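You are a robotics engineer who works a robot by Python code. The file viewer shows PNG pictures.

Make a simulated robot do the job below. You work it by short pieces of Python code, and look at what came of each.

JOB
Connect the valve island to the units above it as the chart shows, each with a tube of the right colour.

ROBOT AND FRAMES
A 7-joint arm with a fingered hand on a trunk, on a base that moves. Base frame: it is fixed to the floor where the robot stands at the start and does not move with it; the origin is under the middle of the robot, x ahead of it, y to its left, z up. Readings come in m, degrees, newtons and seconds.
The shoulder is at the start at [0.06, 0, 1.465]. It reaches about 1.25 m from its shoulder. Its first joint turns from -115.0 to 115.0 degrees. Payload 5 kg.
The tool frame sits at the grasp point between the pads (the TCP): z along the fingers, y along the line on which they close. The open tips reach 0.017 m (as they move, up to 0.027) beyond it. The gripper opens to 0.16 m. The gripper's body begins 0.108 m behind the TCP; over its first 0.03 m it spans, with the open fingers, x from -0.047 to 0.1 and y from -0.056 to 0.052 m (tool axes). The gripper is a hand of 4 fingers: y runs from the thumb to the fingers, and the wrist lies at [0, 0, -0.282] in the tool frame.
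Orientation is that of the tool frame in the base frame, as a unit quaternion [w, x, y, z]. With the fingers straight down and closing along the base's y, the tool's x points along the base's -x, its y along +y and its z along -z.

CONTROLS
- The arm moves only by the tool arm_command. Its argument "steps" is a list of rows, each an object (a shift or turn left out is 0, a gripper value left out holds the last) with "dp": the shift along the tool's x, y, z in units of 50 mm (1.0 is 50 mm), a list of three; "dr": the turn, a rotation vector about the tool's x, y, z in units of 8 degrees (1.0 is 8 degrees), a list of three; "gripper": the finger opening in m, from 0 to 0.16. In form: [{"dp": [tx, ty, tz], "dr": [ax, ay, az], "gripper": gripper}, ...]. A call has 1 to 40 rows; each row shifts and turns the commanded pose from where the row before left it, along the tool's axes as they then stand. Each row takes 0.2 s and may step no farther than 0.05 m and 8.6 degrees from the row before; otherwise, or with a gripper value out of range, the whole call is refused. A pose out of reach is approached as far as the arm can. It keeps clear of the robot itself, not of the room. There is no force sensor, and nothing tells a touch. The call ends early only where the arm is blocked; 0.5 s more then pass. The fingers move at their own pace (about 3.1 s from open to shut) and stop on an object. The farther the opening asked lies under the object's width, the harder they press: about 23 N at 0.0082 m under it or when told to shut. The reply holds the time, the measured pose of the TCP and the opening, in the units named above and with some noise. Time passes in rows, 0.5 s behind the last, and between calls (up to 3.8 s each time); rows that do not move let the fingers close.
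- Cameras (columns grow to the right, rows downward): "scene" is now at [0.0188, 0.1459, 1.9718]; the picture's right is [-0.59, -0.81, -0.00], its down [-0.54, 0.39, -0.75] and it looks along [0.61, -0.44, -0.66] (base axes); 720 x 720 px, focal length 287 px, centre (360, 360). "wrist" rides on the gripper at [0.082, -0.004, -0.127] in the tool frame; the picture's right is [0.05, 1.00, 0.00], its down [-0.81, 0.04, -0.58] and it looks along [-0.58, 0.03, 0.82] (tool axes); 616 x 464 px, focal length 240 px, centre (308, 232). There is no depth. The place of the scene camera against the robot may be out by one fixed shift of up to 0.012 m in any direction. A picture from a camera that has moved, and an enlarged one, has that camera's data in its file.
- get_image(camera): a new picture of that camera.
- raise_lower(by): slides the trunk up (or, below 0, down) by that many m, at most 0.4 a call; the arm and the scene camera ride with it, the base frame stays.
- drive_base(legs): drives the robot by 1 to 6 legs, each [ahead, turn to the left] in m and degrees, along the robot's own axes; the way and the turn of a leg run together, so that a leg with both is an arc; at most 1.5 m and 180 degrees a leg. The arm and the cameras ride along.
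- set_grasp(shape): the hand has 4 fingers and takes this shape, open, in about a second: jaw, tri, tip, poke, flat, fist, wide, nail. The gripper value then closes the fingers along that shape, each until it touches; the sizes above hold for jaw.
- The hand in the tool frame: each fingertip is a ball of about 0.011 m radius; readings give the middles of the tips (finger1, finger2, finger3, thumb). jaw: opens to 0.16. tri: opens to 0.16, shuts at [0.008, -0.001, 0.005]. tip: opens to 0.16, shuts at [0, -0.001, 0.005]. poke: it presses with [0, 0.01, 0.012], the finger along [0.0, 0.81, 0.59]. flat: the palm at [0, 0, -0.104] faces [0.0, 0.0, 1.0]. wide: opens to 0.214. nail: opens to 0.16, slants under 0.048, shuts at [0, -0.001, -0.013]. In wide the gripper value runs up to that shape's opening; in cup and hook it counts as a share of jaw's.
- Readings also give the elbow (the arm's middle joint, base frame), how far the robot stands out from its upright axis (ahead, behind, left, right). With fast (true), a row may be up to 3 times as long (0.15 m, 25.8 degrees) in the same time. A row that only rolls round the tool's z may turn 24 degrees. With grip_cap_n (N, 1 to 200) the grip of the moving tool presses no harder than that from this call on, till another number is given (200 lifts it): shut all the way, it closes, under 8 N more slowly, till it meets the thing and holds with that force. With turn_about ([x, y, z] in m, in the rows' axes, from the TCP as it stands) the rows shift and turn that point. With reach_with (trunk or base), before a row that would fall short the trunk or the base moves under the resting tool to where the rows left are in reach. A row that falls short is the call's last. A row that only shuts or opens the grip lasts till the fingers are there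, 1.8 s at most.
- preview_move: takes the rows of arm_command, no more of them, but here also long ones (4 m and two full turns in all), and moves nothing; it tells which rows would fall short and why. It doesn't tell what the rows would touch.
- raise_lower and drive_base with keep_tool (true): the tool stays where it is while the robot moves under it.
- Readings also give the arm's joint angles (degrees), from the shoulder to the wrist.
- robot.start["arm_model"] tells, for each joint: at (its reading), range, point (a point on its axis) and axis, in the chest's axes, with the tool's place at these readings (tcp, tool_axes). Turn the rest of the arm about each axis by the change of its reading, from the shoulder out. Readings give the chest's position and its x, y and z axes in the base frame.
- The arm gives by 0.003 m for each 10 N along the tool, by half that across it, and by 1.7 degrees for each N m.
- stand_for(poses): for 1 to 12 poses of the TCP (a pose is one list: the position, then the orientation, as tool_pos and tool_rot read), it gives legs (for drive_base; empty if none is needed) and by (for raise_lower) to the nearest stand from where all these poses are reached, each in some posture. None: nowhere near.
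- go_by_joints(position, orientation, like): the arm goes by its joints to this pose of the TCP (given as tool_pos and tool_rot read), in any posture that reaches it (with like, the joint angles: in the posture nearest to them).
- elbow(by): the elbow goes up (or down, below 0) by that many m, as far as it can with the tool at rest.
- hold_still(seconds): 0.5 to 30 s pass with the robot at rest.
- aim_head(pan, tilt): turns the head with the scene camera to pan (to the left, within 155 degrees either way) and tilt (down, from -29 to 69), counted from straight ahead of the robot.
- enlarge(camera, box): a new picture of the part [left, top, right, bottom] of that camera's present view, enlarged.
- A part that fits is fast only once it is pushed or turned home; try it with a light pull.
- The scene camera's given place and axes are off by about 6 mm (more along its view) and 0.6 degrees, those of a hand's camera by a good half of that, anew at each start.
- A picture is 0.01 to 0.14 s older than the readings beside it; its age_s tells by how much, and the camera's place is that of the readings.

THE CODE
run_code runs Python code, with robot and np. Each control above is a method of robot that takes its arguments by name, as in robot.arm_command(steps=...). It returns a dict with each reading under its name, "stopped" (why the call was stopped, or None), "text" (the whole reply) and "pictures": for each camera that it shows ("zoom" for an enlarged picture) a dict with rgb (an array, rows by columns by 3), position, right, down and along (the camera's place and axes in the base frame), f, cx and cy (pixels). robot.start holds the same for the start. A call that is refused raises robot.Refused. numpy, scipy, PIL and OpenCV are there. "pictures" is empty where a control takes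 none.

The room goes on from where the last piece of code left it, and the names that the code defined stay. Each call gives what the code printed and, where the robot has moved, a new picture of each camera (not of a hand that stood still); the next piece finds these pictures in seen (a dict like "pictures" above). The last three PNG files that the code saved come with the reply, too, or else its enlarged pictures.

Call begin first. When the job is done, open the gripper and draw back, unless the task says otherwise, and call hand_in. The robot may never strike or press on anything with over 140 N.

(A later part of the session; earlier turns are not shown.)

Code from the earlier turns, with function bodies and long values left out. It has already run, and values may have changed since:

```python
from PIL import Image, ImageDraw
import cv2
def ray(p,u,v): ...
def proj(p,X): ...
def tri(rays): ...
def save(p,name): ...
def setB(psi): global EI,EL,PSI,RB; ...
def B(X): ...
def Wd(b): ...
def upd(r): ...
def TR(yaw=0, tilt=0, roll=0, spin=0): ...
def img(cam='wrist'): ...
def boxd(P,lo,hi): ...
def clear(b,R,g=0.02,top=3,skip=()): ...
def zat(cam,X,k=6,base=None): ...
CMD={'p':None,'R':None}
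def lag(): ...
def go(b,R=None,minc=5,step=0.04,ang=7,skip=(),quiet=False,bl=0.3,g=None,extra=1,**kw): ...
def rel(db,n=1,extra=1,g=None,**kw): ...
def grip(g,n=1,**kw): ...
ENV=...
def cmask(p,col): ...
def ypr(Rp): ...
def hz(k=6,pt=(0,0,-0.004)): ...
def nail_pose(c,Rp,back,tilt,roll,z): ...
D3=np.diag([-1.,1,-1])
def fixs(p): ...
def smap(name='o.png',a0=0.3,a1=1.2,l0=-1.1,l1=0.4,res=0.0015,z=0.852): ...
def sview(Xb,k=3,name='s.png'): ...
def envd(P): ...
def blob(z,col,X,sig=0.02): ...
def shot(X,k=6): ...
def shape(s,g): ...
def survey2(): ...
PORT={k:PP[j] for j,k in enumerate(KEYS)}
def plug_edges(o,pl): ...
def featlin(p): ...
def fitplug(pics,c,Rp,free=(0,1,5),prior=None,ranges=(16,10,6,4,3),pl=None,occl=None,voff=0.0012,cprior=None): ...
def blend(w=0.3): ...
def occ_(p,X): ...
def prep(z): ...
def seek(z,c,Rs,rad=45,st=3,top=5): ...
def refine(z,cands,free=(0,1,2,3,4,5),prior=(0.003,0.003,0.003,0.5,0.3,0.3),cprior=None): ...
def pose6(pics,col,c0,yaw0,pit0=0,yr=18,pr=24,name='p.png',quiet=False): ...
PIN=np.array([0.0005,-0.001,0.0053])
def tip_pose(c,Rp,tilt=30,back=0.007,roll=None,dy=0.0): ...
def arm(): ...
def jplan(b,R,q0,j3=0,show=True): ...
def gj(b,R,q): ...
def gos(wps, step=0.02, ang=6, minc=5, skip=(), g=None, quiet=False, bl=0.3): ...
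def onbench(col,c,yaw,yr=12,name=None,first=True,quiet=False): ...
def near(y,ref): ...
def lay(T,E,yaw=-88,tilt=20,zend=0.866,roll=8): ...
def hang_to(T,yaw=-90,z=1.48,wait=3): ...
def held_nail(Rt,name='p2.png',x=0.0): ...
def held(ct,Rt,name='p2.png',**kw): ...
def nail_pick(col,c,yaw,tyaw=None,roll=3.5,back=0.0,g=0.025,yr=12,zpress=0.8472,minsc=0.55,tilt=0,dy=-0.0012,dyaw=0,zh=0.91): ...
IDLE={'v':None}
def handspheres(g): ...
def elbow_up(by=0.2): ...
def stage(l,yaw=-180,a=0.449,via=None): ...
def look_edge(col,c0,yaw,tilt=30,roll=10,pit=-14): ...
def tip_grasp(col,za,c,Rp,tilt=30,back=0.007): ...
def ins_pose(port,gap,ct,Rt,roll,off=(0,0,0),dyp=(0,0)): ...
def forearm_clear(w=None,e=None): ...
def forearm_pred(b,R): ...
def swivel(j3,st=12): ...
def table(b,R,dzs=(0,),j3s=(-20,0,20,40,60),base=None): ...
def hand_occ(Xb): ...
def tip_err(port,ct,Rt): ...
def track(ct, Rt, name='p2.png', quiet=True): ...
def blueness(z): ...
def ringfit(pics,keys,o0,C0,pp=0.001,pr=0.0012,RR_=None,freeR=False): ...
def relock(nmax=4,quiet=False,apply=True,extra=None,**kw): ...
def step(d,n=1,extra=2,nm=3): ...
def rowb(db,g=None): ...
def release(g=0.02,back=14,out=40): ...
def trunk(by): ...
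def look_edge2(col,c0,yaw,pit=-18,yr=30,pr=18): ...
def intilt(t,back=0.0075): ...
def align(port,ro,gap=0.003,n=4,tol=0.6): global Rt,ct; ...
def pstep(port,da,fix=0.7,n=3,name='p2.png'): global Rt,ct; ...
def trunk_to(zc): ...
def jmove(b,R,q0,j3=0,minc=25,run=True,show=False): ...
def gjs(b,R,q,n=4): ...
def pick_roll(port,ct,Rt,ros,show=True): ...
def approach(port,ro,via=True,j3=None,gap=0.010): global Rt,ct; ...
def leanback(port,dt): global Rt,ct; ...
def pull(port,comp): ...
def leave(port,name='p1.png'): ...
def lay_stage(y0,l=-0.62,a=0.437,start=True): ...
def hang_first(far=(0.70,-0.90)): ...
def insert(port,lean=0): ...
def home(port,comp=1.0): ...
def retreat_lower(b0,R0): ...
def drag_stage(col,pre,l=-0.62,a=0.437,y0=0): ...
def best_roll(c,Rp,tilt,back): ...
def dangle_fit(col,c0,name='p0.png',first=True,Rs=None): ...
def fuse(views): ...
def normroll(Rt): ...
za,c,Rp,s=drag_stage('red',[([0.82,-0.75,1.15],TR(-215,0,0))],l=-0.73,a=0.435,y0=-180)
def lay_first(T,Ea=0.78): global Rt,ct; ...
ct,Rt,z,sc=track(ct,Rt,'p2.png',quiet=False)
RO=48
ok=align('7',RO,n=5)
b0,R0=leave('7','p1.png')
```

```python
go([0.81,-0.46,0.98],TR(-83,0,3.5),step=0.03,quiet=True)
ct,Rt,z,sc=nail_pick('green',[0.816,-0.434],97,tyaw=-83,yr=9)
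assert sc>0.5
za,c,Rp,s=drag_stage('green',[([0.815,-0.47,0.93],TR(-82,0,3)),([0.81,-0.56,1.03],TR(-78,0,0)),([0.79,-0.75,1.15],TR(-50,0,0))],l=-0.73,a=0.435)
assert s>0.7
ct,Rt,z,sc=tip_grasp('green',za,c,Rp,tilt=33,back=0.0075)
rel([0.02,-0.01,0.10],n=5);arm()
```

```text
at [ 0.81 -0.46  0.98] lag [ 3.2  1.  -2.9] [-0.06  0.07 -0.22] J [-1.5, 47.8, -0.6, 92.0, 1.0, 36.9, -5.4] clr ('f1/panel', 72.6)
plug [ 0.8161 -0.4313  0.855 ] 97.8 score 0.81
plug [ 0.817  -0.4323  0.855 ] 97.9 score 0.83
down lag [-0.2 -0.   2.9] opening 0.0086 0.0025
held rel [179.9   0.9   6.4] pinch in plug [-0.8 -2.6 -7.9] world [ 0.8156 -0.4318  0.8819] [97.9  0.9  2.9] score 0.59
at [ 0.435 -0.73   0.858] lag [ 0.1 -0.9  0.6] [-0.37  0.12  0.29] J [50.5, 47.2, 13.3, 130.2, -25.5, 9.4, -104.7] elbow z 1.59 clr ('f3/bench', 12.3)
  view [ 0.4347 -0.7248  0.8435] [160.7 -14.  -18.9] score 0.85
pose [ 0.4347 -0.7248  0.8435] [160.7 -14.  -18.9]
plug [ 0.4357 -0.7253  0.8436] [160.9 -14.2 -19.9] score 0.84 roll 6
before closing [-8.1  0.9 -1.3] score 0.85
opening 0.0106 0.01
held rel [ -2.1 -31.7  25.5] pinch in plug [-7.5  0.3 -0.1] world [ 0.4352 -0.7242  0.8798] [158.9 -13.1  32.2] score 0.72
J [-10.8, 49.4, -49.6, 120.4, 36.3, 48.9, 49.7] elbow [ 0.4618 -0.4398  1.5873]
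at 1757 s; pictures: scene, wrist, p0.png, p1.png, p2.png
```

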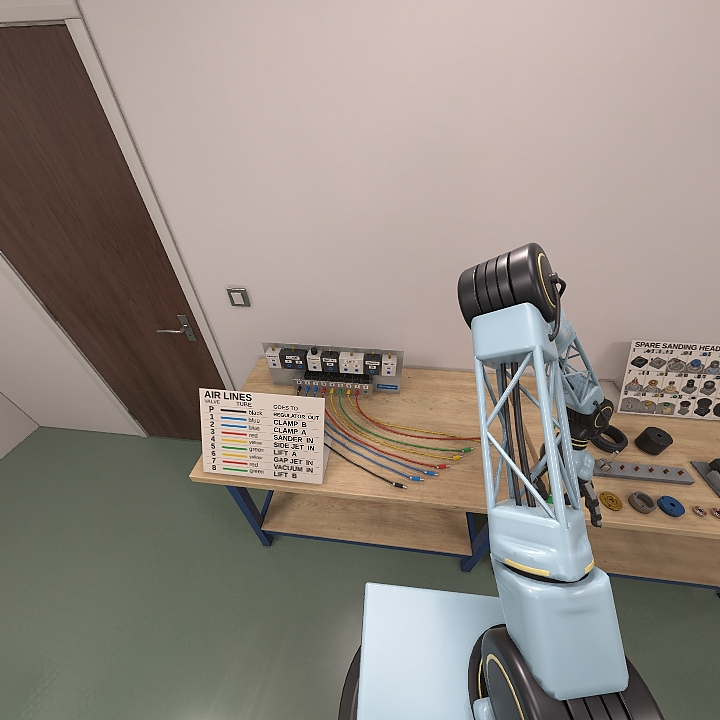

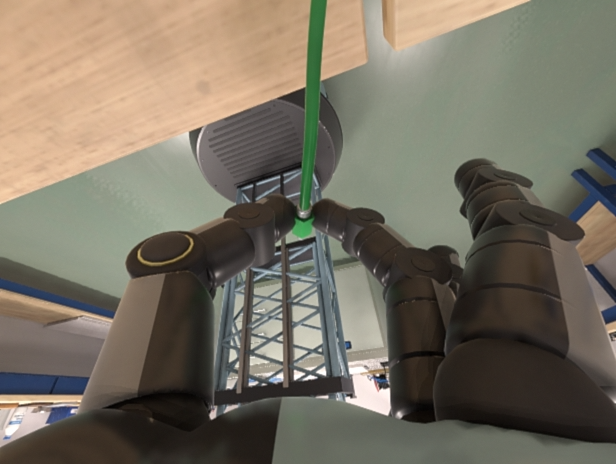

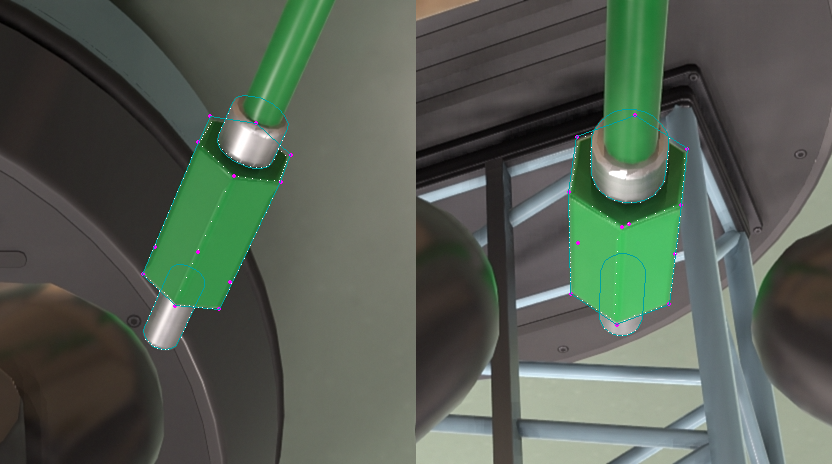

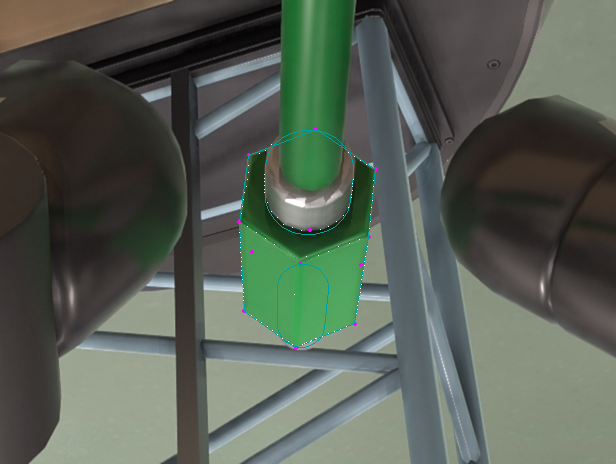

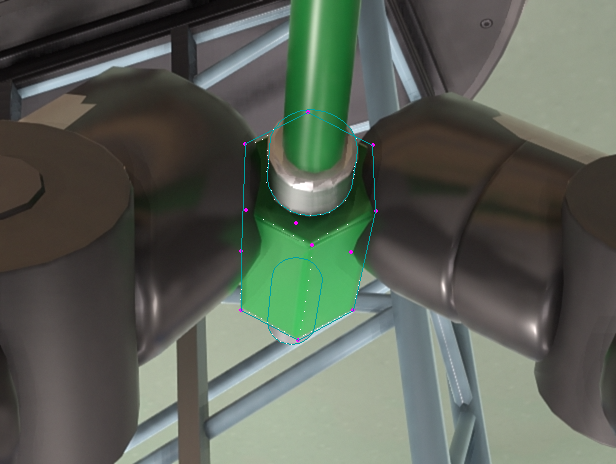

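```python
gos([([0.52,-0.74,1.10],TR(-160,12,3))],step=0.02,quiet=True)
gos([([0.62,-0.80,1.25],TR(-120,15,0)),([0.72,-0.86,1.38],TR(-90,25,0)),([0.82,-0.94,1.50],TR(-70,35,0))],step=0.018,ang=5)
lay_first((0.945,-0.76),0.91)
ct,Rt,z,sc=track(ct,Rt,'p2.png',quiet=False)
gos([([0.835,-0.45,1.08],TR(0,-ypr(D3@Rt)[1],20))],step=0.015,quiet=True)
RO=48
approach('8',RO,j3=None)
ok=align('8',RO,n=5)
Image.open('p2.png').save('p0.png')
assert ok
insert('8',lean=int(np.clip(32+ypr(D3@Rt)[1],0,8)))
b0,R0=leave('8','p1.png')
```

```text
at [ 0.82 -0.94  1.5 ] lag [ 0.2 -0.6 -2.1] [-0.04 -0.13 -0.1 ] J [5.9, 34.8, -35.7, 58.0, -2.1, 64.4, -49.8] elbow z 1.67 clr ('f3/wall', 183.5)
at [ 0.945 -0.76   1.49 ] lag [0.8 1.3 0.6] [ 0.21 -0.27  0.02] J [10.6, 31.6, -13.5, 59.9, 9.6, 54.2, -94.1] elbow z 1.69 clr ('f3/wall', 103.4)
held rel [ -2.1 -28.   24.5] pinch in plug [-7.4  0.2  0.1] world [ 0.9543 -0.764   1.4863] [-19.9   7.   25.8] score 0.72
at [ 0.91 -0.53  1.15] lag [-1.2  0.9 -1.3] [-0.27 -0.01  0.04] J [15.5, 37.4, 8.5, 92.9, 27.9, 26.4, -117.6] elbow z 1.65 clr ('f3/wall', 104.1)
trunk None chest z 1.110 lag [-0.7  0.5 -0.9]
J [11.1, 28.4, 2.3, 84.4, 23.5, 42.9, -108.4] elbow [ 0.3398 -0.5348  1.5269]
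held rel [ -2.3 -28.1  24.5] pinch [-7.3  0.2  0. ] score 0.71
at [ 0.825  -0.2379  0.9677] lag [-1.  -1.1 -1.4] [-0.13 -0.18 -0.07] J [35.7, 51.8, 55.9, 109.3, 67.7, 3.7, -151.5] elbow z 1.40 clr ('f3/units', 25.8)
rings {'VAC': 11, 'LB': 42, 'SIDE': 60, '8': 38, '7': 23, '6': 20, 'LA': 60} hand off by [-1.2 -2.  -1.3] [-0.1  -0.04 -0.09] dR -0.01
held rel [ -2.3 -28.7  24.5] pinch [-7.3 -0.   0.2] score 0.69
(('units', 157.1), array([  33.,   67.,   62.,  105.,   59.,   -8., -151.]))
at [ 0.8471 -0.1881  0.8975] lag [2.3 2.5 3.2] [ 0.2  -0.06  0.17] J [32.5, 65.8, 61.1, 104.2, 56.6, -6.8, -148.3] clr ('f3/units', 15.1)
align 8 dev [1.4 1.8 1.5] tip [-8.49  2.33  1.11] [ 0.6 -0.4] rel [ -2.3 -29.3  23.7] sc 0.78 ('units', 154.7)
align 8 dev [-0.   1.  -0.3] tip [-2.95  1.14 -0.38] [ 0.8 -0.5] rel [ -2.2 -29.6  23.1] sc 0.78 ('units', 150.8)
align 8 dev [-0.6  0.1  0.4] tip [-3.48  0.24  0.36] [ 0.8 -0.7] rel [ -2.3 -29.7  23. ] sc 0.78 ('units', 151.6)
push 7.7 dev [-0.2  0.1 -0.6] tip [ 3.9   0.11 -0.18] [ 0.8 -0.4] rel [ -2.2 -29.5  23. ] pinch [-7.5 -0.1  0.3] sc 0.76 op 0.0104
push 5.5 dev [-1.  -0.1  0.6] tip [ 8.26  0.18 -0.06] [ 1.2 -1.3] rel [ -2.6 -30.3  23. ] pinch [-7.4 -0.1  0.4] sc 0.72 op 0.0104
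lean 2 dev [ 0.6  0.1 -0.5] tip (array([ 8.65,  0.2 , -0.21]), array([ 1.2, -0.9])) rel [ -2.5 -32.   23. ] sc 0.73 [('f3/units', 4.9), ('f3/valves', 8.3)]
push 3.0 dev [-2.  -0.2 -0.1] tip [ 9.43  0.2  -0.19] [ 1.4 -0.9] rel [ -2.4 -32.1  23. ] pinch [-7.  -0.2  0.4] sc 0.72 op 0.01
push 3.0 dev [-0.1  0.2 -0.2] tip [12.24  0.14 -0.21] [ 0.8 -0.7] rel [ -2.6 -31.5  23. ] pinch [-6.8 -0.3  0.4] sc 0.73 op 0.0101
push 2.0 dev [-0.6 -0.1  0.7] tip [13.65  0.27 -0.29] [ 1.1 -1.6] rel [ -3.1 -32.2  22.4] pinch [-6.9 -0.1  0.6] sc 0.76 op 0.0101
push 2.0 dev [-1.4  0.2  0.1] tip [14.28  0.17 -0.35] [ 0.7 -1.9] rel [ -3.6 -32.2  22.5] pinch [-6.9 -0.1  0.5] sc 0.77 op 0.0101
home True click True compression 5.1 [-0.03, 0.0951, 0.0037] [('f3/units', 0.1), ('th/island', 6.6)]
push -5.1 dev [ 4.5 -0.3 -0.1] tip [13.65 -0.06 -0.17] [ 1.1 -1.7] rel [ -3.1 -32.5  22.6] pinch [-6.8 -0.2  0.4] sc 0.77 op 0.01
push -3.0 dev [ 2.6 -0.4 -0. ] tip [13.2  -0.03 -0.04] [ 2.  -1.6] rel [ -2.4 -33.3  22.8] pinch [-6.8 -0.3  0.3] sc 0.76 op 0.01
pull: hand moved 1.0 of 8.1
LATCHED 8
[[0.0297, 0.1242, -0.0153], [0.0, 0.0212, 0.0062], [-0.0301, 0.1243, -0.0152], [0.0005, -0.0233, 0.0035]] (array([-2.3,  1.2,  1.1]), array([-0.02, -0.03, -0.03]))
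rings {'8': 33, '7': 27, '6': 25, 'VAC': 29, '5': 29, '4': 15, 'LA': 45, 'GAP': 26} hand off by [-2.1 -0.1  0. ] [-0.01 -0.04 -0.01] dR 0.04
at 1808 s; pictures: scene, wrist, p0.png, p2.png, p1.png
```

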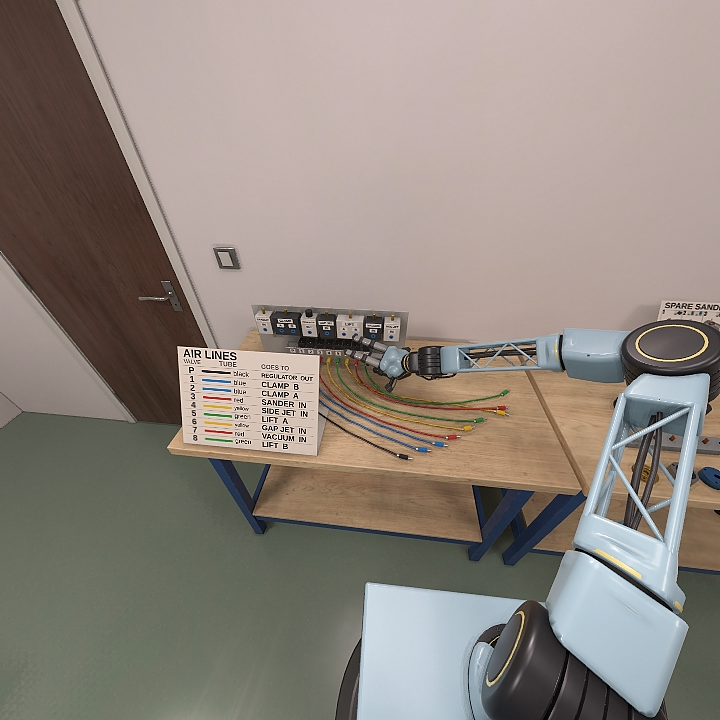

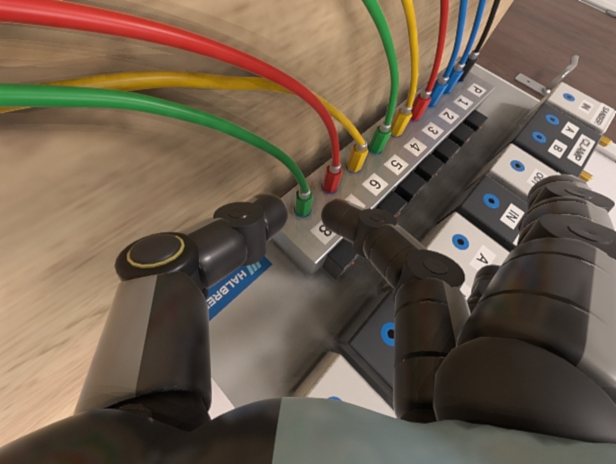

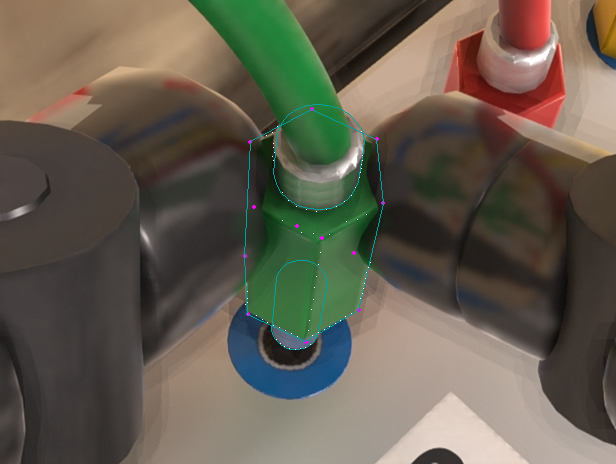

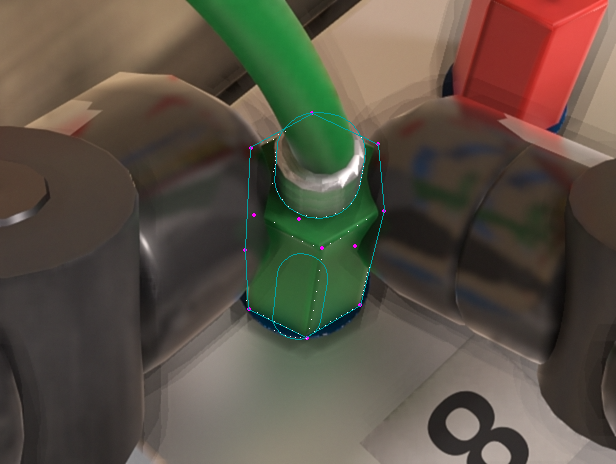

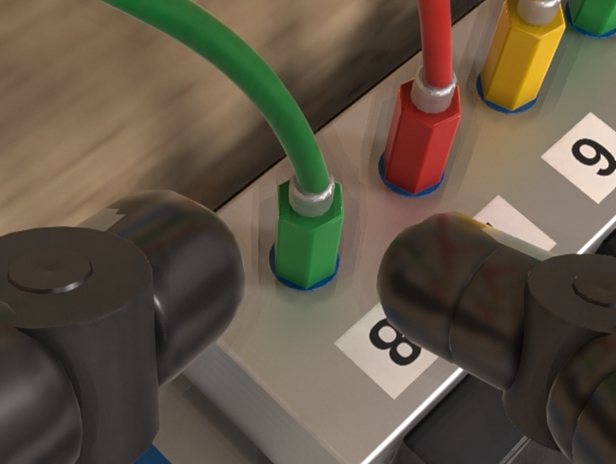

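```python
retreat_lower(b0,R0)
go([0.75,-0.80,1.15],TR(-40,0,0),step=0.03,quiet=True)
z=sview([0.58,0.12,0.98],5,'s0.png');z=sview([0.9,-0.03,0.99],4.5,'s1.png')
for port in ('SAN','CA','CB','REG'):
    for t in (15,20,25,30):
        c_,R_=intilt(t,0.007);best=[]
        for ro in range(20,85,5):
            b,R=ins_pose(port,-0.0145,c_,R_,ro);c1=[x for x in clear(b,R,0.012,6) if not x[0].startswith(('th/units','f2/units'))][0]
            b,R=ins_pose(port,0.012,c_,R_,ro);c2=clear(b,R,0.012,1)[0]
            best.append((min(c1[1],c2[1]-6),ro,c1,c2))
        best.sort(reverse=True);print(port,t,best[0][1:],best[1][1:],best[2][1:])
```

```text
trunk None chest z 1.281 lag [ 1.3  2.3 -0.9]
J [-4.4, 36.7, 0.4, 101.4, 3.6, 36.8, -87.0] elbow [ 0.398  -0.4569  1.6543]
SAN 15 (20, ('palm/nip', 28.7), ('th/units', 33.0)) (25, ('palm/nip', 24.0), ('th/units', 33.0)) (30, ('palm/nip', 19.6), ('th/units', 33.0))
SAN 20 (30, ('f2/nip', 29.6), ('th/units', 33.1)) (25, ('f2/nip', 31.4), ('th/units', 33.1)) (20, ('f2/nip', 33.5), ('th/units', 33.1))
SAN 25 (45, ('f2/nip', 28.2), ('th/units', 33.3)) (40, ('f2/nip', 29.0), ('th/units', 33.3)) (35, ('f2/nip', 30.3), ('th/units', 33.3))
SAN 30 (40, ('f2/nip', 31.2), ('f2/units', 33.4)) (35, ('f2/nip', 32.4), ('f2/units', 33.4)) (30, ('f2/nip', 34.0), ('f2/units', 33.4))
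CA 15 (40, ('f3/nip', 13.6), ('f3/nip', 28.4)) (35, ('f3/nip', 11.4), ('f3/nip', 27.6)) (30, ('f3/nip', 9.4), ('f3/units', 25.4))
CA 20 (45, ('palm/units', 18.2), ('th/units', 33.2)) (50, ('palm/units', 15.7), ('th/units', 33.2)) (75, ('palm/units', 15.3), ('th/units', 33.2))
CA 25 (50, ('palm/units', 27.1), ('th/units', 33.3)) (45, ('f3/nip', 22.3), ('th/units', 33.3)) (55, ('palm/units', 26.9), ('wrist/chart', 26.7))
CA 30 (45, ('f3/nip', 24.2), ('wrist/chart', 25.5)) (40, ('f3/nip', 19.0), ('f2/units', 33.4)) (30, ('f3/nip', 16.5), ('f2/units', 33.4))
CB 15 (40, ('f3/nip', 12.2), ('f3/nip', 27.6)) (45, ('palm/units', 8.0), ('f3/nip', 31.7)) (35, ('f3/nip', 5.2), ('f3/nip', 23.8))
CB 20 (45, ('palm/units', 18.3), ('th/units', 33.2)) (50, ('palm/units', 15.7), ('th/units', 33.2)) (75, ('palm/units', 15.4), ('th/units', 33.2))
CB 25 (50, ('palm/units', 27.1), ('th/units', 33.3)) (70, ('palm/units', 27.0), ('th/units', 33.3)) (65, ('palm/units', 27.0), ('th/units', 33.3))
CB 30 (45, ('f3/nip', 24.2), ('wrist/chart', 25.5)) (40, ('f3/nip', 18.6), ('f2/units', 33.5)) (35, ('f3/nip', 12.5), ('f3/nip', 32.9))
REG 15 (40, ('f3/nip', 12.2), ('f3/nip', 27.6)) (45, ('palm/units', 8.1), ('f3/nip', 31.7)) (35, ('f3/nip', 5.2), ('f3/nip', 23.9))
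REG 20 (45, ('palm/units', 18.3), ('th/units', 33.3)) (50, ('palm/units', 15.7), ('th/units', 33.3)) (75, ('palm/units', 15.4), ('th/units', 33.3))
REG 25 (50, ('palm/units', 27.1), ('th/units', 33.4)) (70, ('palm/units', 27.0), ('th/units', 33.4)) (65, ('palm/units', 27.0), ('th/units', 33.4))
REG 30 (65, ('f2/nip', 28.3), ('f2/units', 33.5)) (60, ('f2/nip', 28.5), ('f2/units', 33.5)) (55, ('f2/nip', 28.8), ('f2/units', 33.5))
at 1819 s; pictures: scene, wrist, s0.png, s1.png
```

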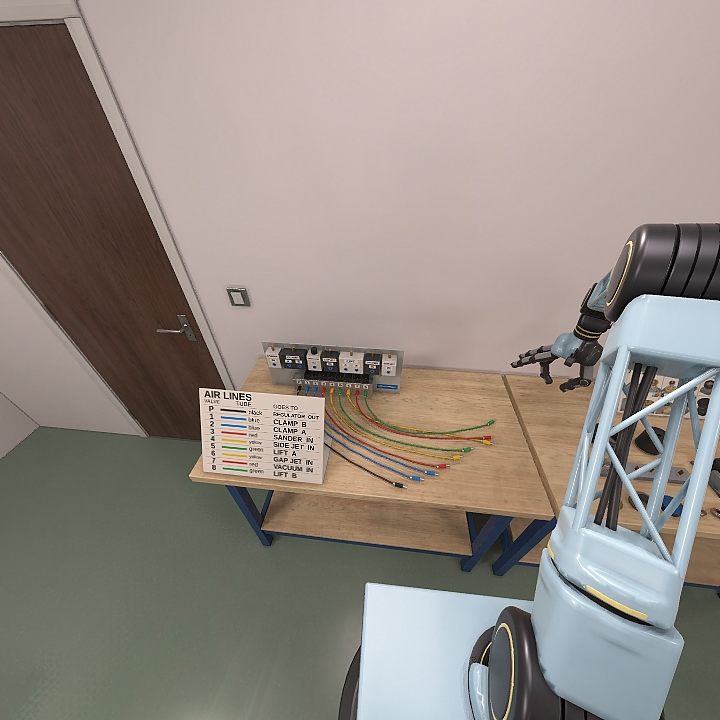

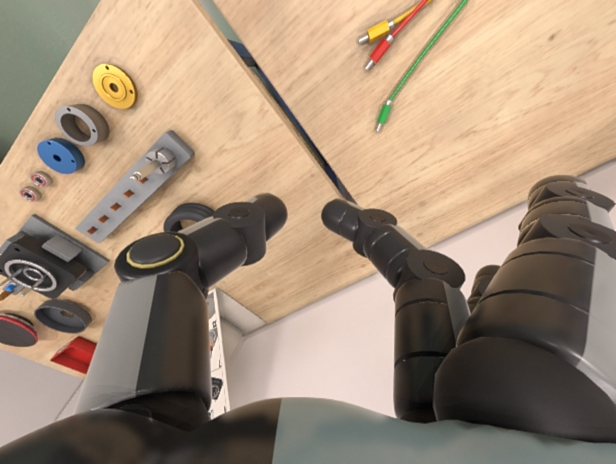

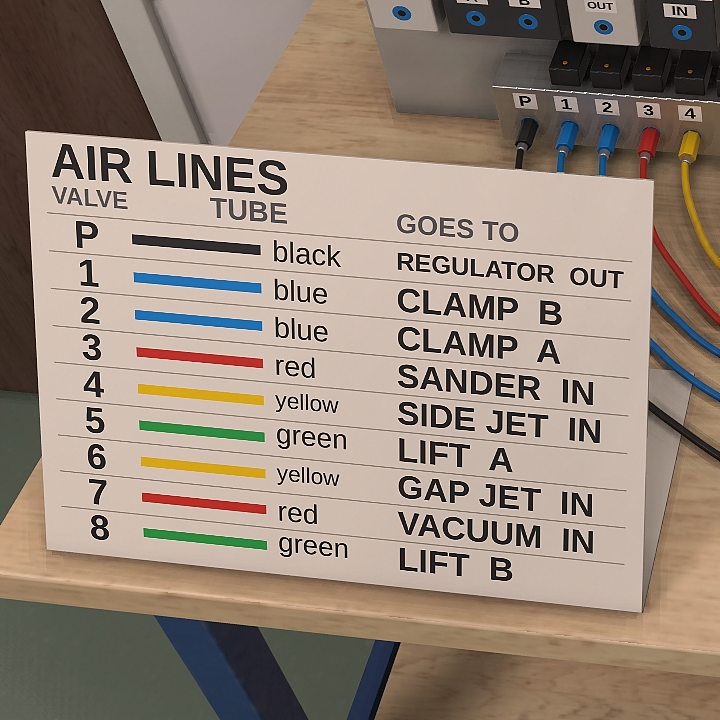

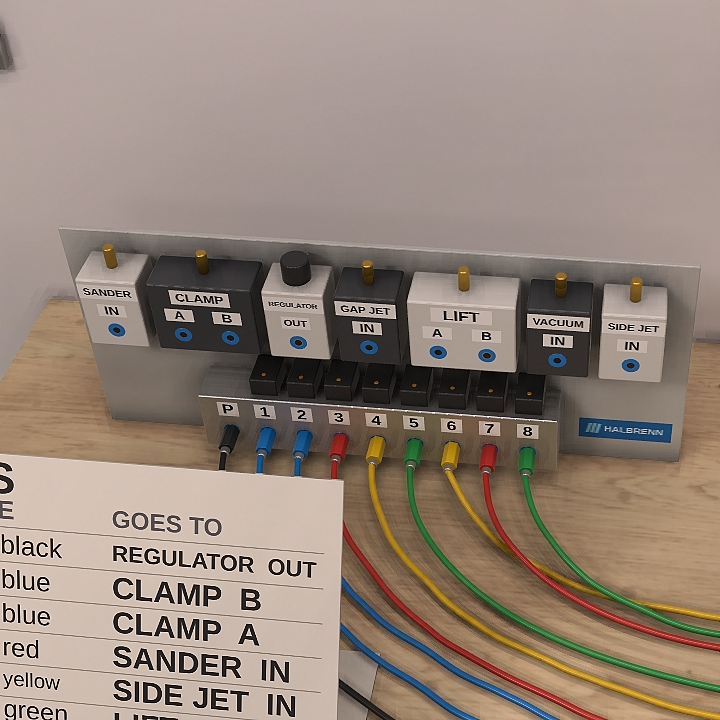

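```python
print(ENV)
IDLE['v']=[np.array([0.094,0.0045]),np.array([0.125,-0.0145])]
for port in ('SAN','CA','REG','LB'):
    for t in (24,30):
        c_,R_=intilt(t,0.007)
        for ro in (20,35,50,60,70):
            b,R=ins_pose(port,-0.0145,c_,R_,ro);c1=[x for x in clear(b,R,0.012,6) if not x[0].startswith(('th/units','f2/units'))][:2]
            b,R=ins_pose(port,0.012,c_,R_,ro);c2=clear(b,R,0.012,1)[0]
            print(port,t,ro,c1,c2)
IDLE['v']=None
c_,R_=intilt(27,0.007)
for port,ro in (('SAN',25),('SAN',45),('CA',60),('CB',60),('REG',62),('LA',62),('SIDE',62)):
    print(port,ro);b,R=ins_pose(port,0.012,c_,R_,ro);table(b,R,dzs=(0.1,-0.17),j3s=(0,30))
```

```text
{'island': ([np.float64(0.8928518170582876), np.float64(-0.21407382534207534), 0.87], [np.float64(0.9428518170582877), np.float64(0.13192617465792464), 0.937]), 'valves': ([np.float64(0.8978518170582876), np.float64(-0.19907382534207535), 0.93], [np.float64(0.9428518170582877), np.float64(0.08092617465792465), 0.959]), 'units': ([np.float64(0.8928518170582876), np.float64(-0.3060738253420754), 0.9935], [np.float64(0.9428518170582877), np.float64(0.22392617465792466), 1.071]), 'nip': ([np.float64(0.9028518170582877), np.float64(-0.28407382534207537), 1.07], [np.float64(0.9258518170582877), np.float64(0.20192617465792465), 1.093]), 'panel': ([np.float64(0.9368518170582877), np.float64(-0.33207382534207536), 0.84], [np.float64(0.9428518170582877), np.float64(0.24992617465792463), 1.095]), 'foot': ([np.float64(0.9368518170582877), np.float64(-0.33207382534207536), 0.84], [1.03, np.float64(0.24992617465792463), 0.853]), 'wall': ([1.115, -3, 0], [2, 3, 3]), 'cbase': ([0.48, -0.08, 0.84], [0.686, 0.335, 0.856]), 'ring': ([0.7, -1.4, 0.84], [0.84, -1.04, 0.93]), 'bar': ([0.61, -1.4, 0.84], [0.7, -0.98, 0.95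]), 'discs': ([0.5, -1.4, 0.84], [0.59, -0.965, 0.9]), 'sign': ([0.9, -1.7, 0.84], [1.12, -1.2, 1.2])}
SAN 24 20 [('f3/units', 23.8), ('f3/nip', 31.2)] ('th/units', 33.2)
SAN 24 35 [('f3/units', 20.1), ('f3/nip', 21.0)] ('f3/units', 30.8)
SAN 24 50 [('f3/nip', 12.2), ('f3/units', 20.1)] ('f3/units', 26.2)
SAN 24 60 [('f3/nip', 8.1), ('f3/units', 21.6)] ('wrist/chart', 22.4)
SAN 24 70 [('f3/nip', 5.8), ('f3/units', 24.0)] ('wrist/chart', 13.7)
SAN 30 20 [('f3/units', 26.1), ('f3/panel', 35.8)] ('f2/units', 33.4)
SAN 30 35 [('f3/units', 21.1), ('f3/nip', 26.1)] ('f3/units', 32.7)
SAN 30 50 [('f3/nip', 15.9), ('f3/units', 20.9)] ('wrist/chart', 16.0)
SAN 30 60 [('f3/nip', 10.8), ('wrist/chart', 19.0)] ('wrist/chart', -5.8)
SAN 30 70 [('f3/nip', 7.7), ('wrist/chart', 11.9)] ('wrist/chart', -14.3)
CA 24 20 [('f3/units', -18.1), ('f3/nip', -0.8)] ('f3/units', 6.9)
CA 24 35 [('f3/nip', -9.6), ('f3/units', -2.8)] ('f3/units', 8.6)
CA 24 50 [('f3/nip', -8.5), ('f3/units', 13.2)] ('f3/nip', 16.9)
CA 24 60 [('f3/nip', -1.1), ('f3/units', 20.8)] ('f3/nip', 18.5)
CA 24 70 [('f3/nip', 3.8), ('f3/units', 24.0)] ('f3/nip', 20.4)
CA 30 20 [('f3/units', -18.1), ('f3/nip', 0.5)] ('f3/units', 8.4)
CA 30 35 [('f3/nip', -8.1), ('f3/units', -0.5)] ('f3/units', 11.0)
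CA 30 50 [('f3/nip', -6.2), ('f3/units', 15.0)] ('wrist/chart', 16.0)
CA 30 60 [('f3/nip', 0.5), ('wrist/chart', 19.3)] ('wrist/chart', -5.4)
CA 30 70 [('f3/nip', 4.9), ('wrist/chart', 16.0)] ('wrist/chart', -8.4)
REG 24 20 [('f3/units', -19.6), ('f3/nip', -4.1)] ('f3/units', 6.9)
REG 24 35 [('f3/nip', -9.6), ('f3/units', -2.8)] ('f3/units', 8.7)
REG 24 50 [('f3/nip', -8.5), ('f3/units', 13.2)] ('f3/nip', 17.0)
REG 24 60 [('f3/nip', -1.1), ('f3/units', 20.8)] ('f3/nip', 18.6)
REG 24 70 [('f3/nip', 3.8), ('f3/units', 24.1)] ('f3/nip', 20.5)
REG 30 20 [('f3/units', -18.0), ('f3/nip', -1.6)] ('f3/units', 8.5)
REG 30 35 [('f3/nip', -8.0), ('f3/units', -0.5)] ('f3/units', 11.0)
REG 30 50 [('f3/nip', -6.1), ('f3/units', 15.0)] ('f3/nip', 18.7)
REG 30 60 [('f3/nip', 0.5), ('f3/units', 22.2)] ('f3/nip', 20.5)
REG 30 70 [('f3/nip', 4.9), ('f3/units', 26.7)] ('f3/nip', 22.3)
LB 24 20 [('f3/units', -19.4), ('f3/nip', -4.0)] ('f3/units', 7.1)
LB 24 35 [('f3/nip', -9.4), ('f3/units', -2.8)] ('f3/units', 8.8)
LB 24 50 [('f3/nip', -8.4), ('f3/units', 13.2)] ('f3/nip', 17.1)
LB 24 60 [('f3/nip', -1.1), ('f3/units', 20.8)] ('f3/nip', 18.7)
LB 24 70 [('f3/nip', 3.8), ('f3/units', 24.2)] ('f3/nip', 20.6)
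LB 30 20 [('f3/units', -17.9), ('f3/nip', -1.6)] ('f3/units', 8.6)
LB 30 35 [('f3/nip', -7.9), ('f3/units', -0.5)] ('f3/units', 11.1)
LB 30 50 [('f3/nip', -6.1), ('f3/units', 15.0)] ('f3/nip', 18.8)
LB 30 60 [('f3/nip', 0.6), ('f3/units', 22.2)] ('f3/nip', 20.6)
LB 30 70 [('f3/nip', 4.9), ('f3/units', 26.7)] ('f3/nip', 22.4)
SAN 25
dz 0.1 [-40.  70.   0.  59.  -4.  14. -38.] e 0.00 elbow [ 0.43 -0.17  1.51] ('chart', 101.3)
dz 0.1 [-27.  74.  30.  59. -66.  23.  -1.] e 0.00 elbow [ 0.49 -0.24  1.48] ('chart', 101.3)
dz -0.17 [-40.  53.   0.  59.  -2.  32. -41.] e 0.00 elbow [ 0.39 -0.21  1.38] ('chart', 93.1)
dz -0.17 [-27.  56.  30.  59. -41.  37. -20.] e 0.00 elbow [ 0.44 -0.27  1.36] ('chart', 93.4)
SAN 45
dz 0.1 [ -37.   70.   -0.   69.  122.   15. -158.] e 0.00 elbow [ 0.45 -0.19  1.51] ('chart', 59.3)
dz 0.1 [ -21.   74.   30.   69. -164.    6. -256.] e 0.00 elbow [ 0.52 -0.29  1.48] ('chart', 59.8)
dz -0.17 [-37.  49.  -0.  73.  57.  15. -91.] e 0.00 elbow [ 0.39 -0.24  1.4 ] ('chart', 51.7)
dz -0.17 [-20.  53.  30.  73. -26.  11. -26.] e 0.00 elbow [ 0.45 -0.32  1.38] ('chart', 52.7)
CA 60
dz 0.1 [ -30.   70.   -0.   79.  136.   37. -171.] e 0.00 elbow [ 0.48 -0.23  1.51] ('chart', 24.1)
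dz 0.1 [ -12.   74.   30.   79.  138.   24. -199.] e 0.00 elbow [ 0.54 -0.36  1.48] ('chart', 27.6)
dz -0.17 [ -30.   47.    0.   86.  116.   28. -147.] e 0.00 elbow [ 0.4  -0.28  1.42] ('chart', 18.0)
dz -0.17 [ -11.   50.   30.   86.  119.   14. -168.] e 0.00 elbow [ 0.46 -0.38  1.4 ] ('chart', 21.7)
CB 60
dz 0.1 [ -28.   68.   -0.   83.  135.   40. -172.] e 0.00 elbow [ 0.49 -0.26  1.53] ('chart', 42.9)
dz 0.1 [  -8.   73.   30.   83.  135.   26. -199.] e 0.00 elbow [ 0.55 -0.39  1.49] ('chart', 48.9)
dz -0.17 [ -27.   45.    0.   90.  116.   31. -149.] e 0.00 elbow [ 0.4  -0.3   1.44] ('chart', 38.9)
dz -0.17 [  -8.   48.   30.   90.  117.   16. -167.] e 0.00 elbow [ 0.46 -0.41  1.41] ('chart', 44.3)
REG 62
dz 0.1 [ -23.   67.   -0.   88.  132.   47. -173.] e 0.00 elbow [ 0.5  -0.29  1.53] ('chart', 90.1)
dz 0.1 [  -2.   72.   30.   88.  129.   30. -196.] e 0.00 elbow [ 0.55 -0.44  1.5 ] ('chart', 98.2)
dz -0.17 [ -23.   43.    0.   95.  116.   37. -152.] e 0.00 elbow [ 0.41 -0.34  1.45] ('chart', 88.5)
dz -0.17 [  -2.   46.   30.   95.  115.   22. -166.] e 0.00 elbow [ 0.45 -0.45  1.43] ('chart', 95.0)
LA 62
dz 0.1 [ -13.   65.   -0.   95.  124.   53. -175.] e 0.00 elbow [ 0.52 -0.38  1.55] ('units', 152.7)
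dz 0.1 [  10.   70.   30.   95.  117.   33. -193.] e 0.00 elbow [ 0.55 -0.54  1.51] ('units', 151.8)
dz -0.17 [ -13.   39.   -0.  102.  109.   44. -153.] e 0.00 elbow [ 0.41 -0.4   1.47] ('units', 157.2)
dz -0.17 [   9.   43.   30.  102.  104.   29. -161.] e 0.00 elbow [ 0.44 -0.52  1.45] ('units', 156.2)
SIDE 62
dz 0.1 [   2.   64.   -0.   98.  110.   58. -175.] e 0.00 elbow [ 0.54 -0.5   1.56] ('units', 228.7)
dz 0.1 [  25.   70.   30.   98.   96.   35. -182.] e 0.00 elbow [ 0.52 -0.66  1.52] ('units', 235.6)
dz -0.17 [   2.   38.   -0.  106.   97.   53. -153.] e 0.00 elbow [ 0.41 -0.49  1.48] ('units', 232.2)
dz -0.17 [  25.   42.   30.  106.   86.   37. -153.] e 0.00 elbow [ 0.41 -0.61  1.46] ('units', 236.7)
at 1819 s; pictures: none, as the robot has not moved
```

```python
NIP=[]
for u in [(108,247),(201,253),(295,258),(368,264),(463,270),(561,276),(636,281)]:
    o,d=ray(z,*u);o,d=B(o),B(d);X=o+d*(0.914-o[0])/d[0];NIP.append(X)
print(np.round(NIP,3))
NL=[0.195,0.110,0.025,-0.040,-0.126,-0.211,-0.276]
ENV.pop('nip')
_envd0=envd
def envd(P):
    D=_envd0(P)
    D['nip']=np.min([boxd(P,[0.914-r,l-r,1.07],[0.914+r,l+r,1.095]) for l,r in zip(NL,[0.007,0.007,0.017,0.007,0.007,0.007,0.007])],0);return D
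go([0.60,-0.50,0.98],TR(-80,0,3.5),step=0.03,quiet=True)
ct,Rt,z,sc=nail_pick('red',[0.60,-0.487],-80,yr=12,g=0.024)
```

```text
[[ 0.914  0.194  1.093]
 [ 0.914  0.108  1.092]
 [ 0.914  0.023  1.094]
 [ 0.914 -0.043  1.092]
 [ 0.914 -0.127  1.092]
 [ 0.914 -0.212  1.092]
 [ 0.914 -0.277  1.092]]
plug [ 0.6005 -0.481   0.855 ] -77.6 score 0.83
plug [ 0.601  -0.4801  0.855 ] -77.5 score 0.85
down lag [-0.5 -0.6  2.3] opening 0.0092 0.0029
held rel [-0.2  2.2 -5.3] pinch in plug [-2.3  2.1 -7.3] world [ 0.6004 -0.4823  0.8813] [-77.8   2.1  -1.8] score 0.62
at 1835 s; pictures: scene, wrist, p0.png, p1.png, p2.png
```

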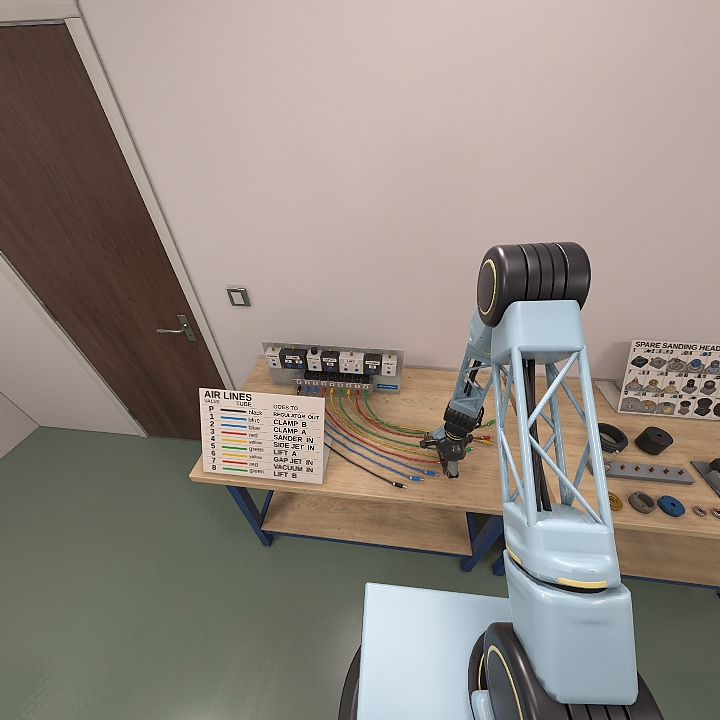

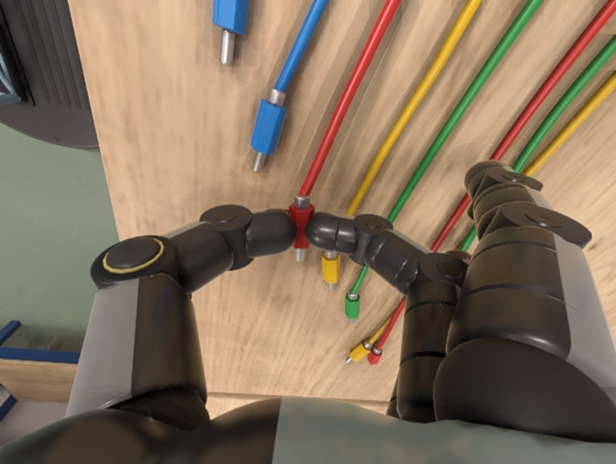

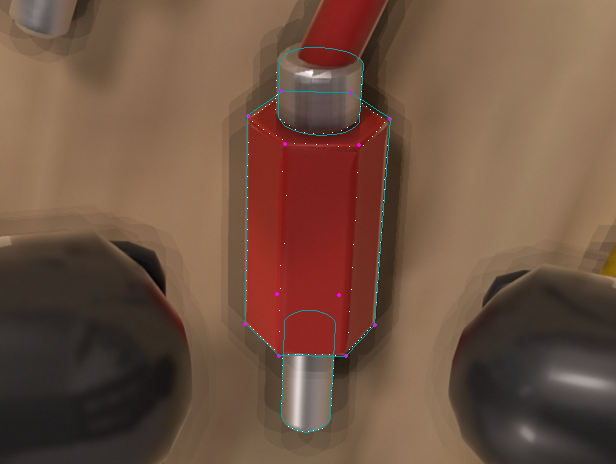

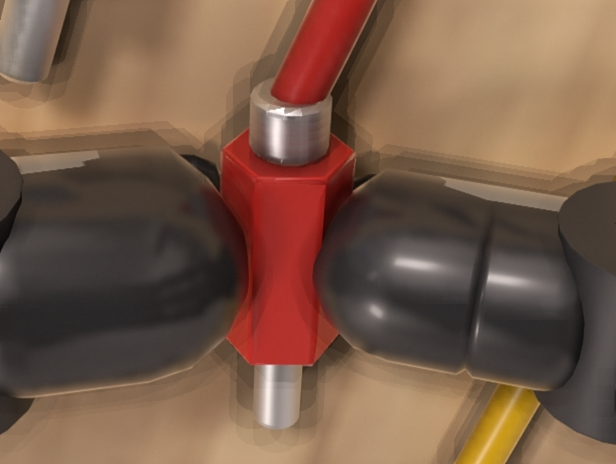

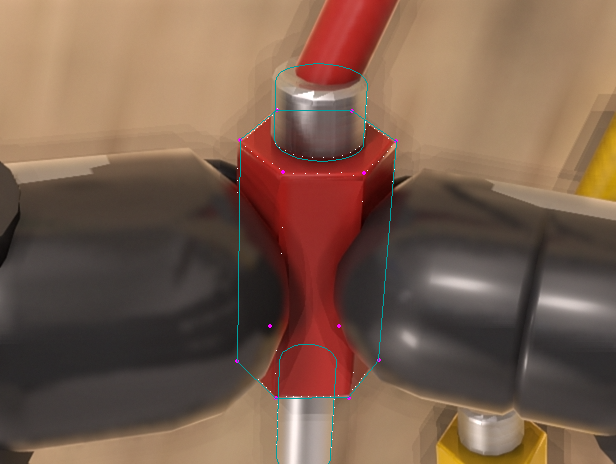

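```python
def sweep(yaws,tilt=9,sgn=1):
    # turn about the ferrule's end; sgn=1: plug points along the tool's heading
    piv=CMD['p']+CMD['R']@np.array([sgn*0.019,0,-0.002]);ims=[]
    for yw in yaws:
        R=TR(yw,sgn*tilt,6);go(B(piv-R@np.array([sgn*0.019,0,-0.002])),R,ang=3,bl=0,quiet=True,minc=2)
        ims.append(np.asarray(Image.fromarray(hz(2.5)['rgb']).resize((410,309))))
    Image.fromarray(np.hstack(ims)).save('p1.png')
sweep([-92,-104,-130])
```

```text
at 1841 s; pictures: scene, wrist, p1.png
```

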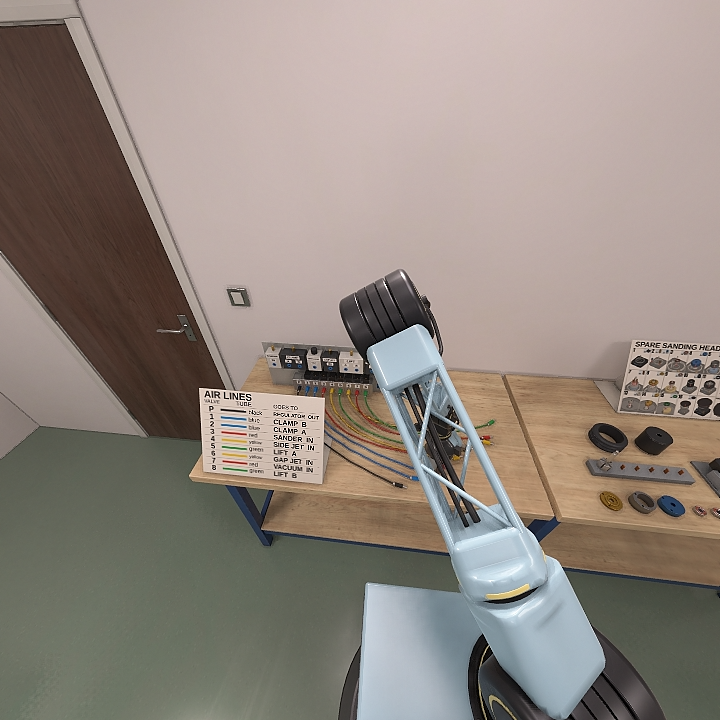

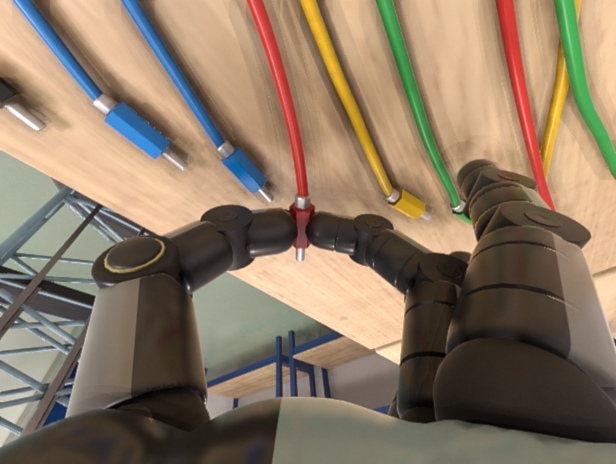

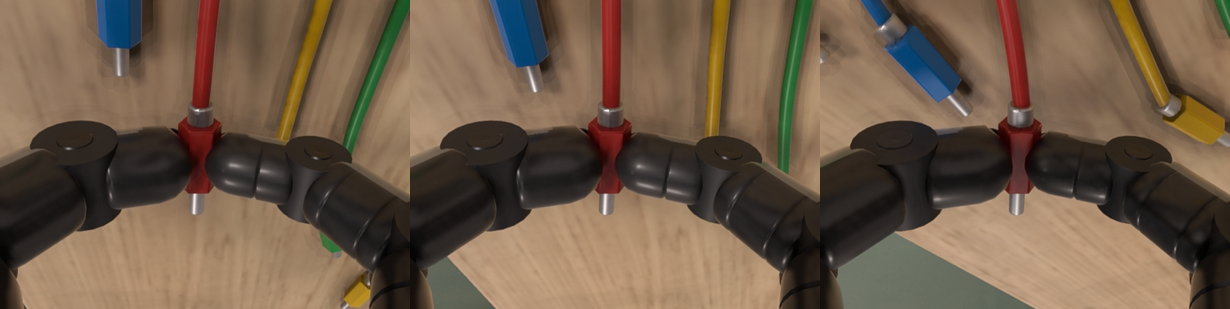

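```python
def sph(k,az,el,r):
    Q=PORT[k]-[0.032,0,0];az,el=np.radians([az,el]);return Q+r*np.array([-np.cos(az)*np.cos(el),-np.sin(az)*np.cos(el),np.sin(el)])
def azr(k,b):
    d=np.asarray(b)-(PORT[k]-[0.032,0,0]);return np.degrees(np.arctan2(-d[1],-d[0])),np.linalg.norm(d)
def stage2(col,k,l,a=0.437,el=27,rmax=0.548,yend=-183):
    az0,r0=azr(k,B(CMD['p']));az1,r1=azr(k,[a,l,0.858]);r0=min(r0,rmax);print('az',az0,az1,'r',r0,r1)
    y0=ypr(RB.T@CMD['R']@D3)[0];y0=near(y0,-130)
    wps=[(sph(k,az0,el*0.5,r0),TR(y0,15,3)),(sph(k,az0*0.9+az1*0.1,el,r0),TR(-180+az0*0.9,22,0)),(sph(k,(az0+az1)/2,el,r0),TR(-180+(az0+az1)/2*0.8,22,0)),
         (sph(k,az1,el*0.85,(r0+r1)/2+0.01),TR(-180+az1*0.5,15,0)),(sph(k,az1,el*0.35,r1+0.01),TR(-180+az1*0.15,8,5)),([a+0.002,l,0.895],TR(yend,0,8)),([a,l,0.858],TR(yend,0,9))]
    gos(wps,step=0.015,ang=5,minc=1)
    if np.linalg.norm(lag()[0])>5: raise Exception('lag')
    save(hz(1.5),'p1.png')
    grip(0.03,1,grip_cap_n=200);rel([0,0,0.07],n=3,extra=0)
    return look_edge2(col,np.array([a-0.002,l,0.842]),-175,-16,yr=36,pr=18)
elbow_up(0.15)
za,c,Rp,s=stage2('red','3',-0.28)
arm();print(forearm_clear())
```

```text
elbow None [-9.4, 45.5, -3.9, 122.1, -27.6, 16.8, 74.8] [ 0.4481 -0.4212  1.601 ] [-0.4  0.  -0.3]
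az 59.71639215957103 32.98752312854379 r 0.5465781549640625 0.5074186520743147
at [ 0.437 -0.28   0.858] lag [1.4 0.6 0.3] [0.03 0.13 0.  ] J [-41.3, 46.6, -9.0, 131.8, -1.8, 7.7, 130.6] elbow z 1.59 clr ('f1/bench', 14.9)
  view [ 0.4597 -0.2868  0.8408] [-137.2  -34.9   21.9] score 0.45
pose [ 0.4597 -0.2868  0.8408] [-137.2  -34.9   21.9]
J [-35.4, 36.4, -5.4, 135.0, -5.8, 11.1, 123.0] elbow [ 0.3364 -0.2948  1.6549]
('chart', 238.3)
at 1864 s; pictures: scene, wrist, p1.png, p0.png
```

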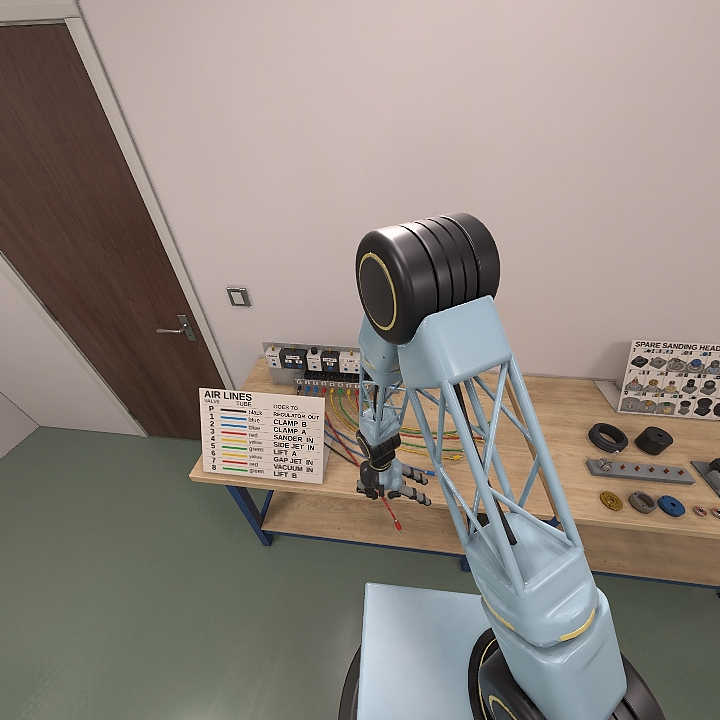

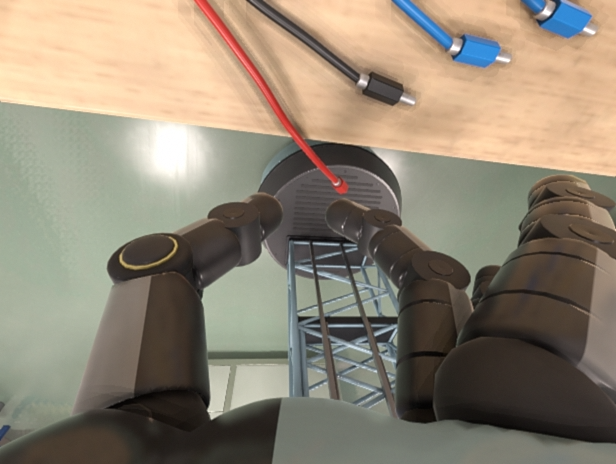

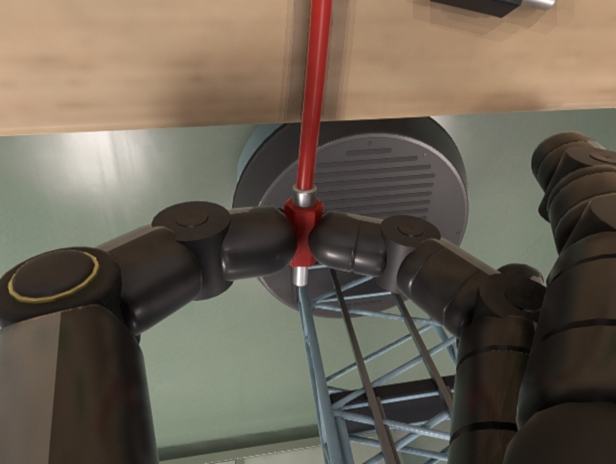

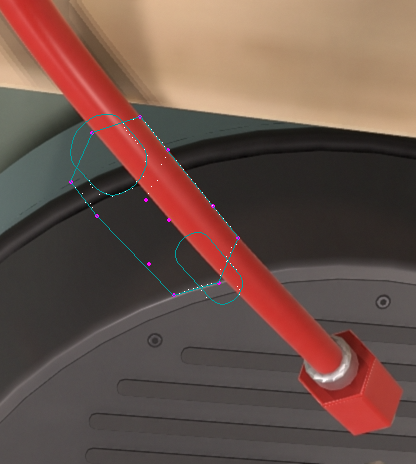

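```python
def locate(col,c0,sig=0.06):
    S=fixs(img('scene'));zs=fixs(zat('scene',Wd(c0),5,S));zw=shot(c0,2)
    def bl(z):
        m=cmask(z,col).astype(np.uint8);m=cv2.morphologyEx(m,cv2.MORPH_CLOSE,np.ones((3,3),np.uint8));dt=cv2.distanceTransform(m,cv2.DIST_L2,5)
        H,W=m.shape;u0=proj(z,Wd(c0));yy,xx=np.mgrid[:H,:W];sc=z['f']/np.linalg.norm(Wd(c0)-z['position'])
        w=dt*np.exp(-0.5*((xx-u0[0])**2+(yy-u0[1])**2)/(sig*sc)**2);v,u=np.unravel_index(np.argmax(w),w.shape);return u+0.5,v+0.5
    X,e=tri([ray(zs,*bl(zs)),ray(zw,*bl(zw))])[:2];print('located',B(X),e);save(zs,'s0.png');return B(X)
c0=locate('red',np.array([0.40,-0.33,0.79]))
```

```text
located [ 0.4089 -0.3412  0.7873] [np.float64(0.00038621521845489103), np.float64(0.0003862152184550039)]
at 1864 s; pictures: s0.png
```

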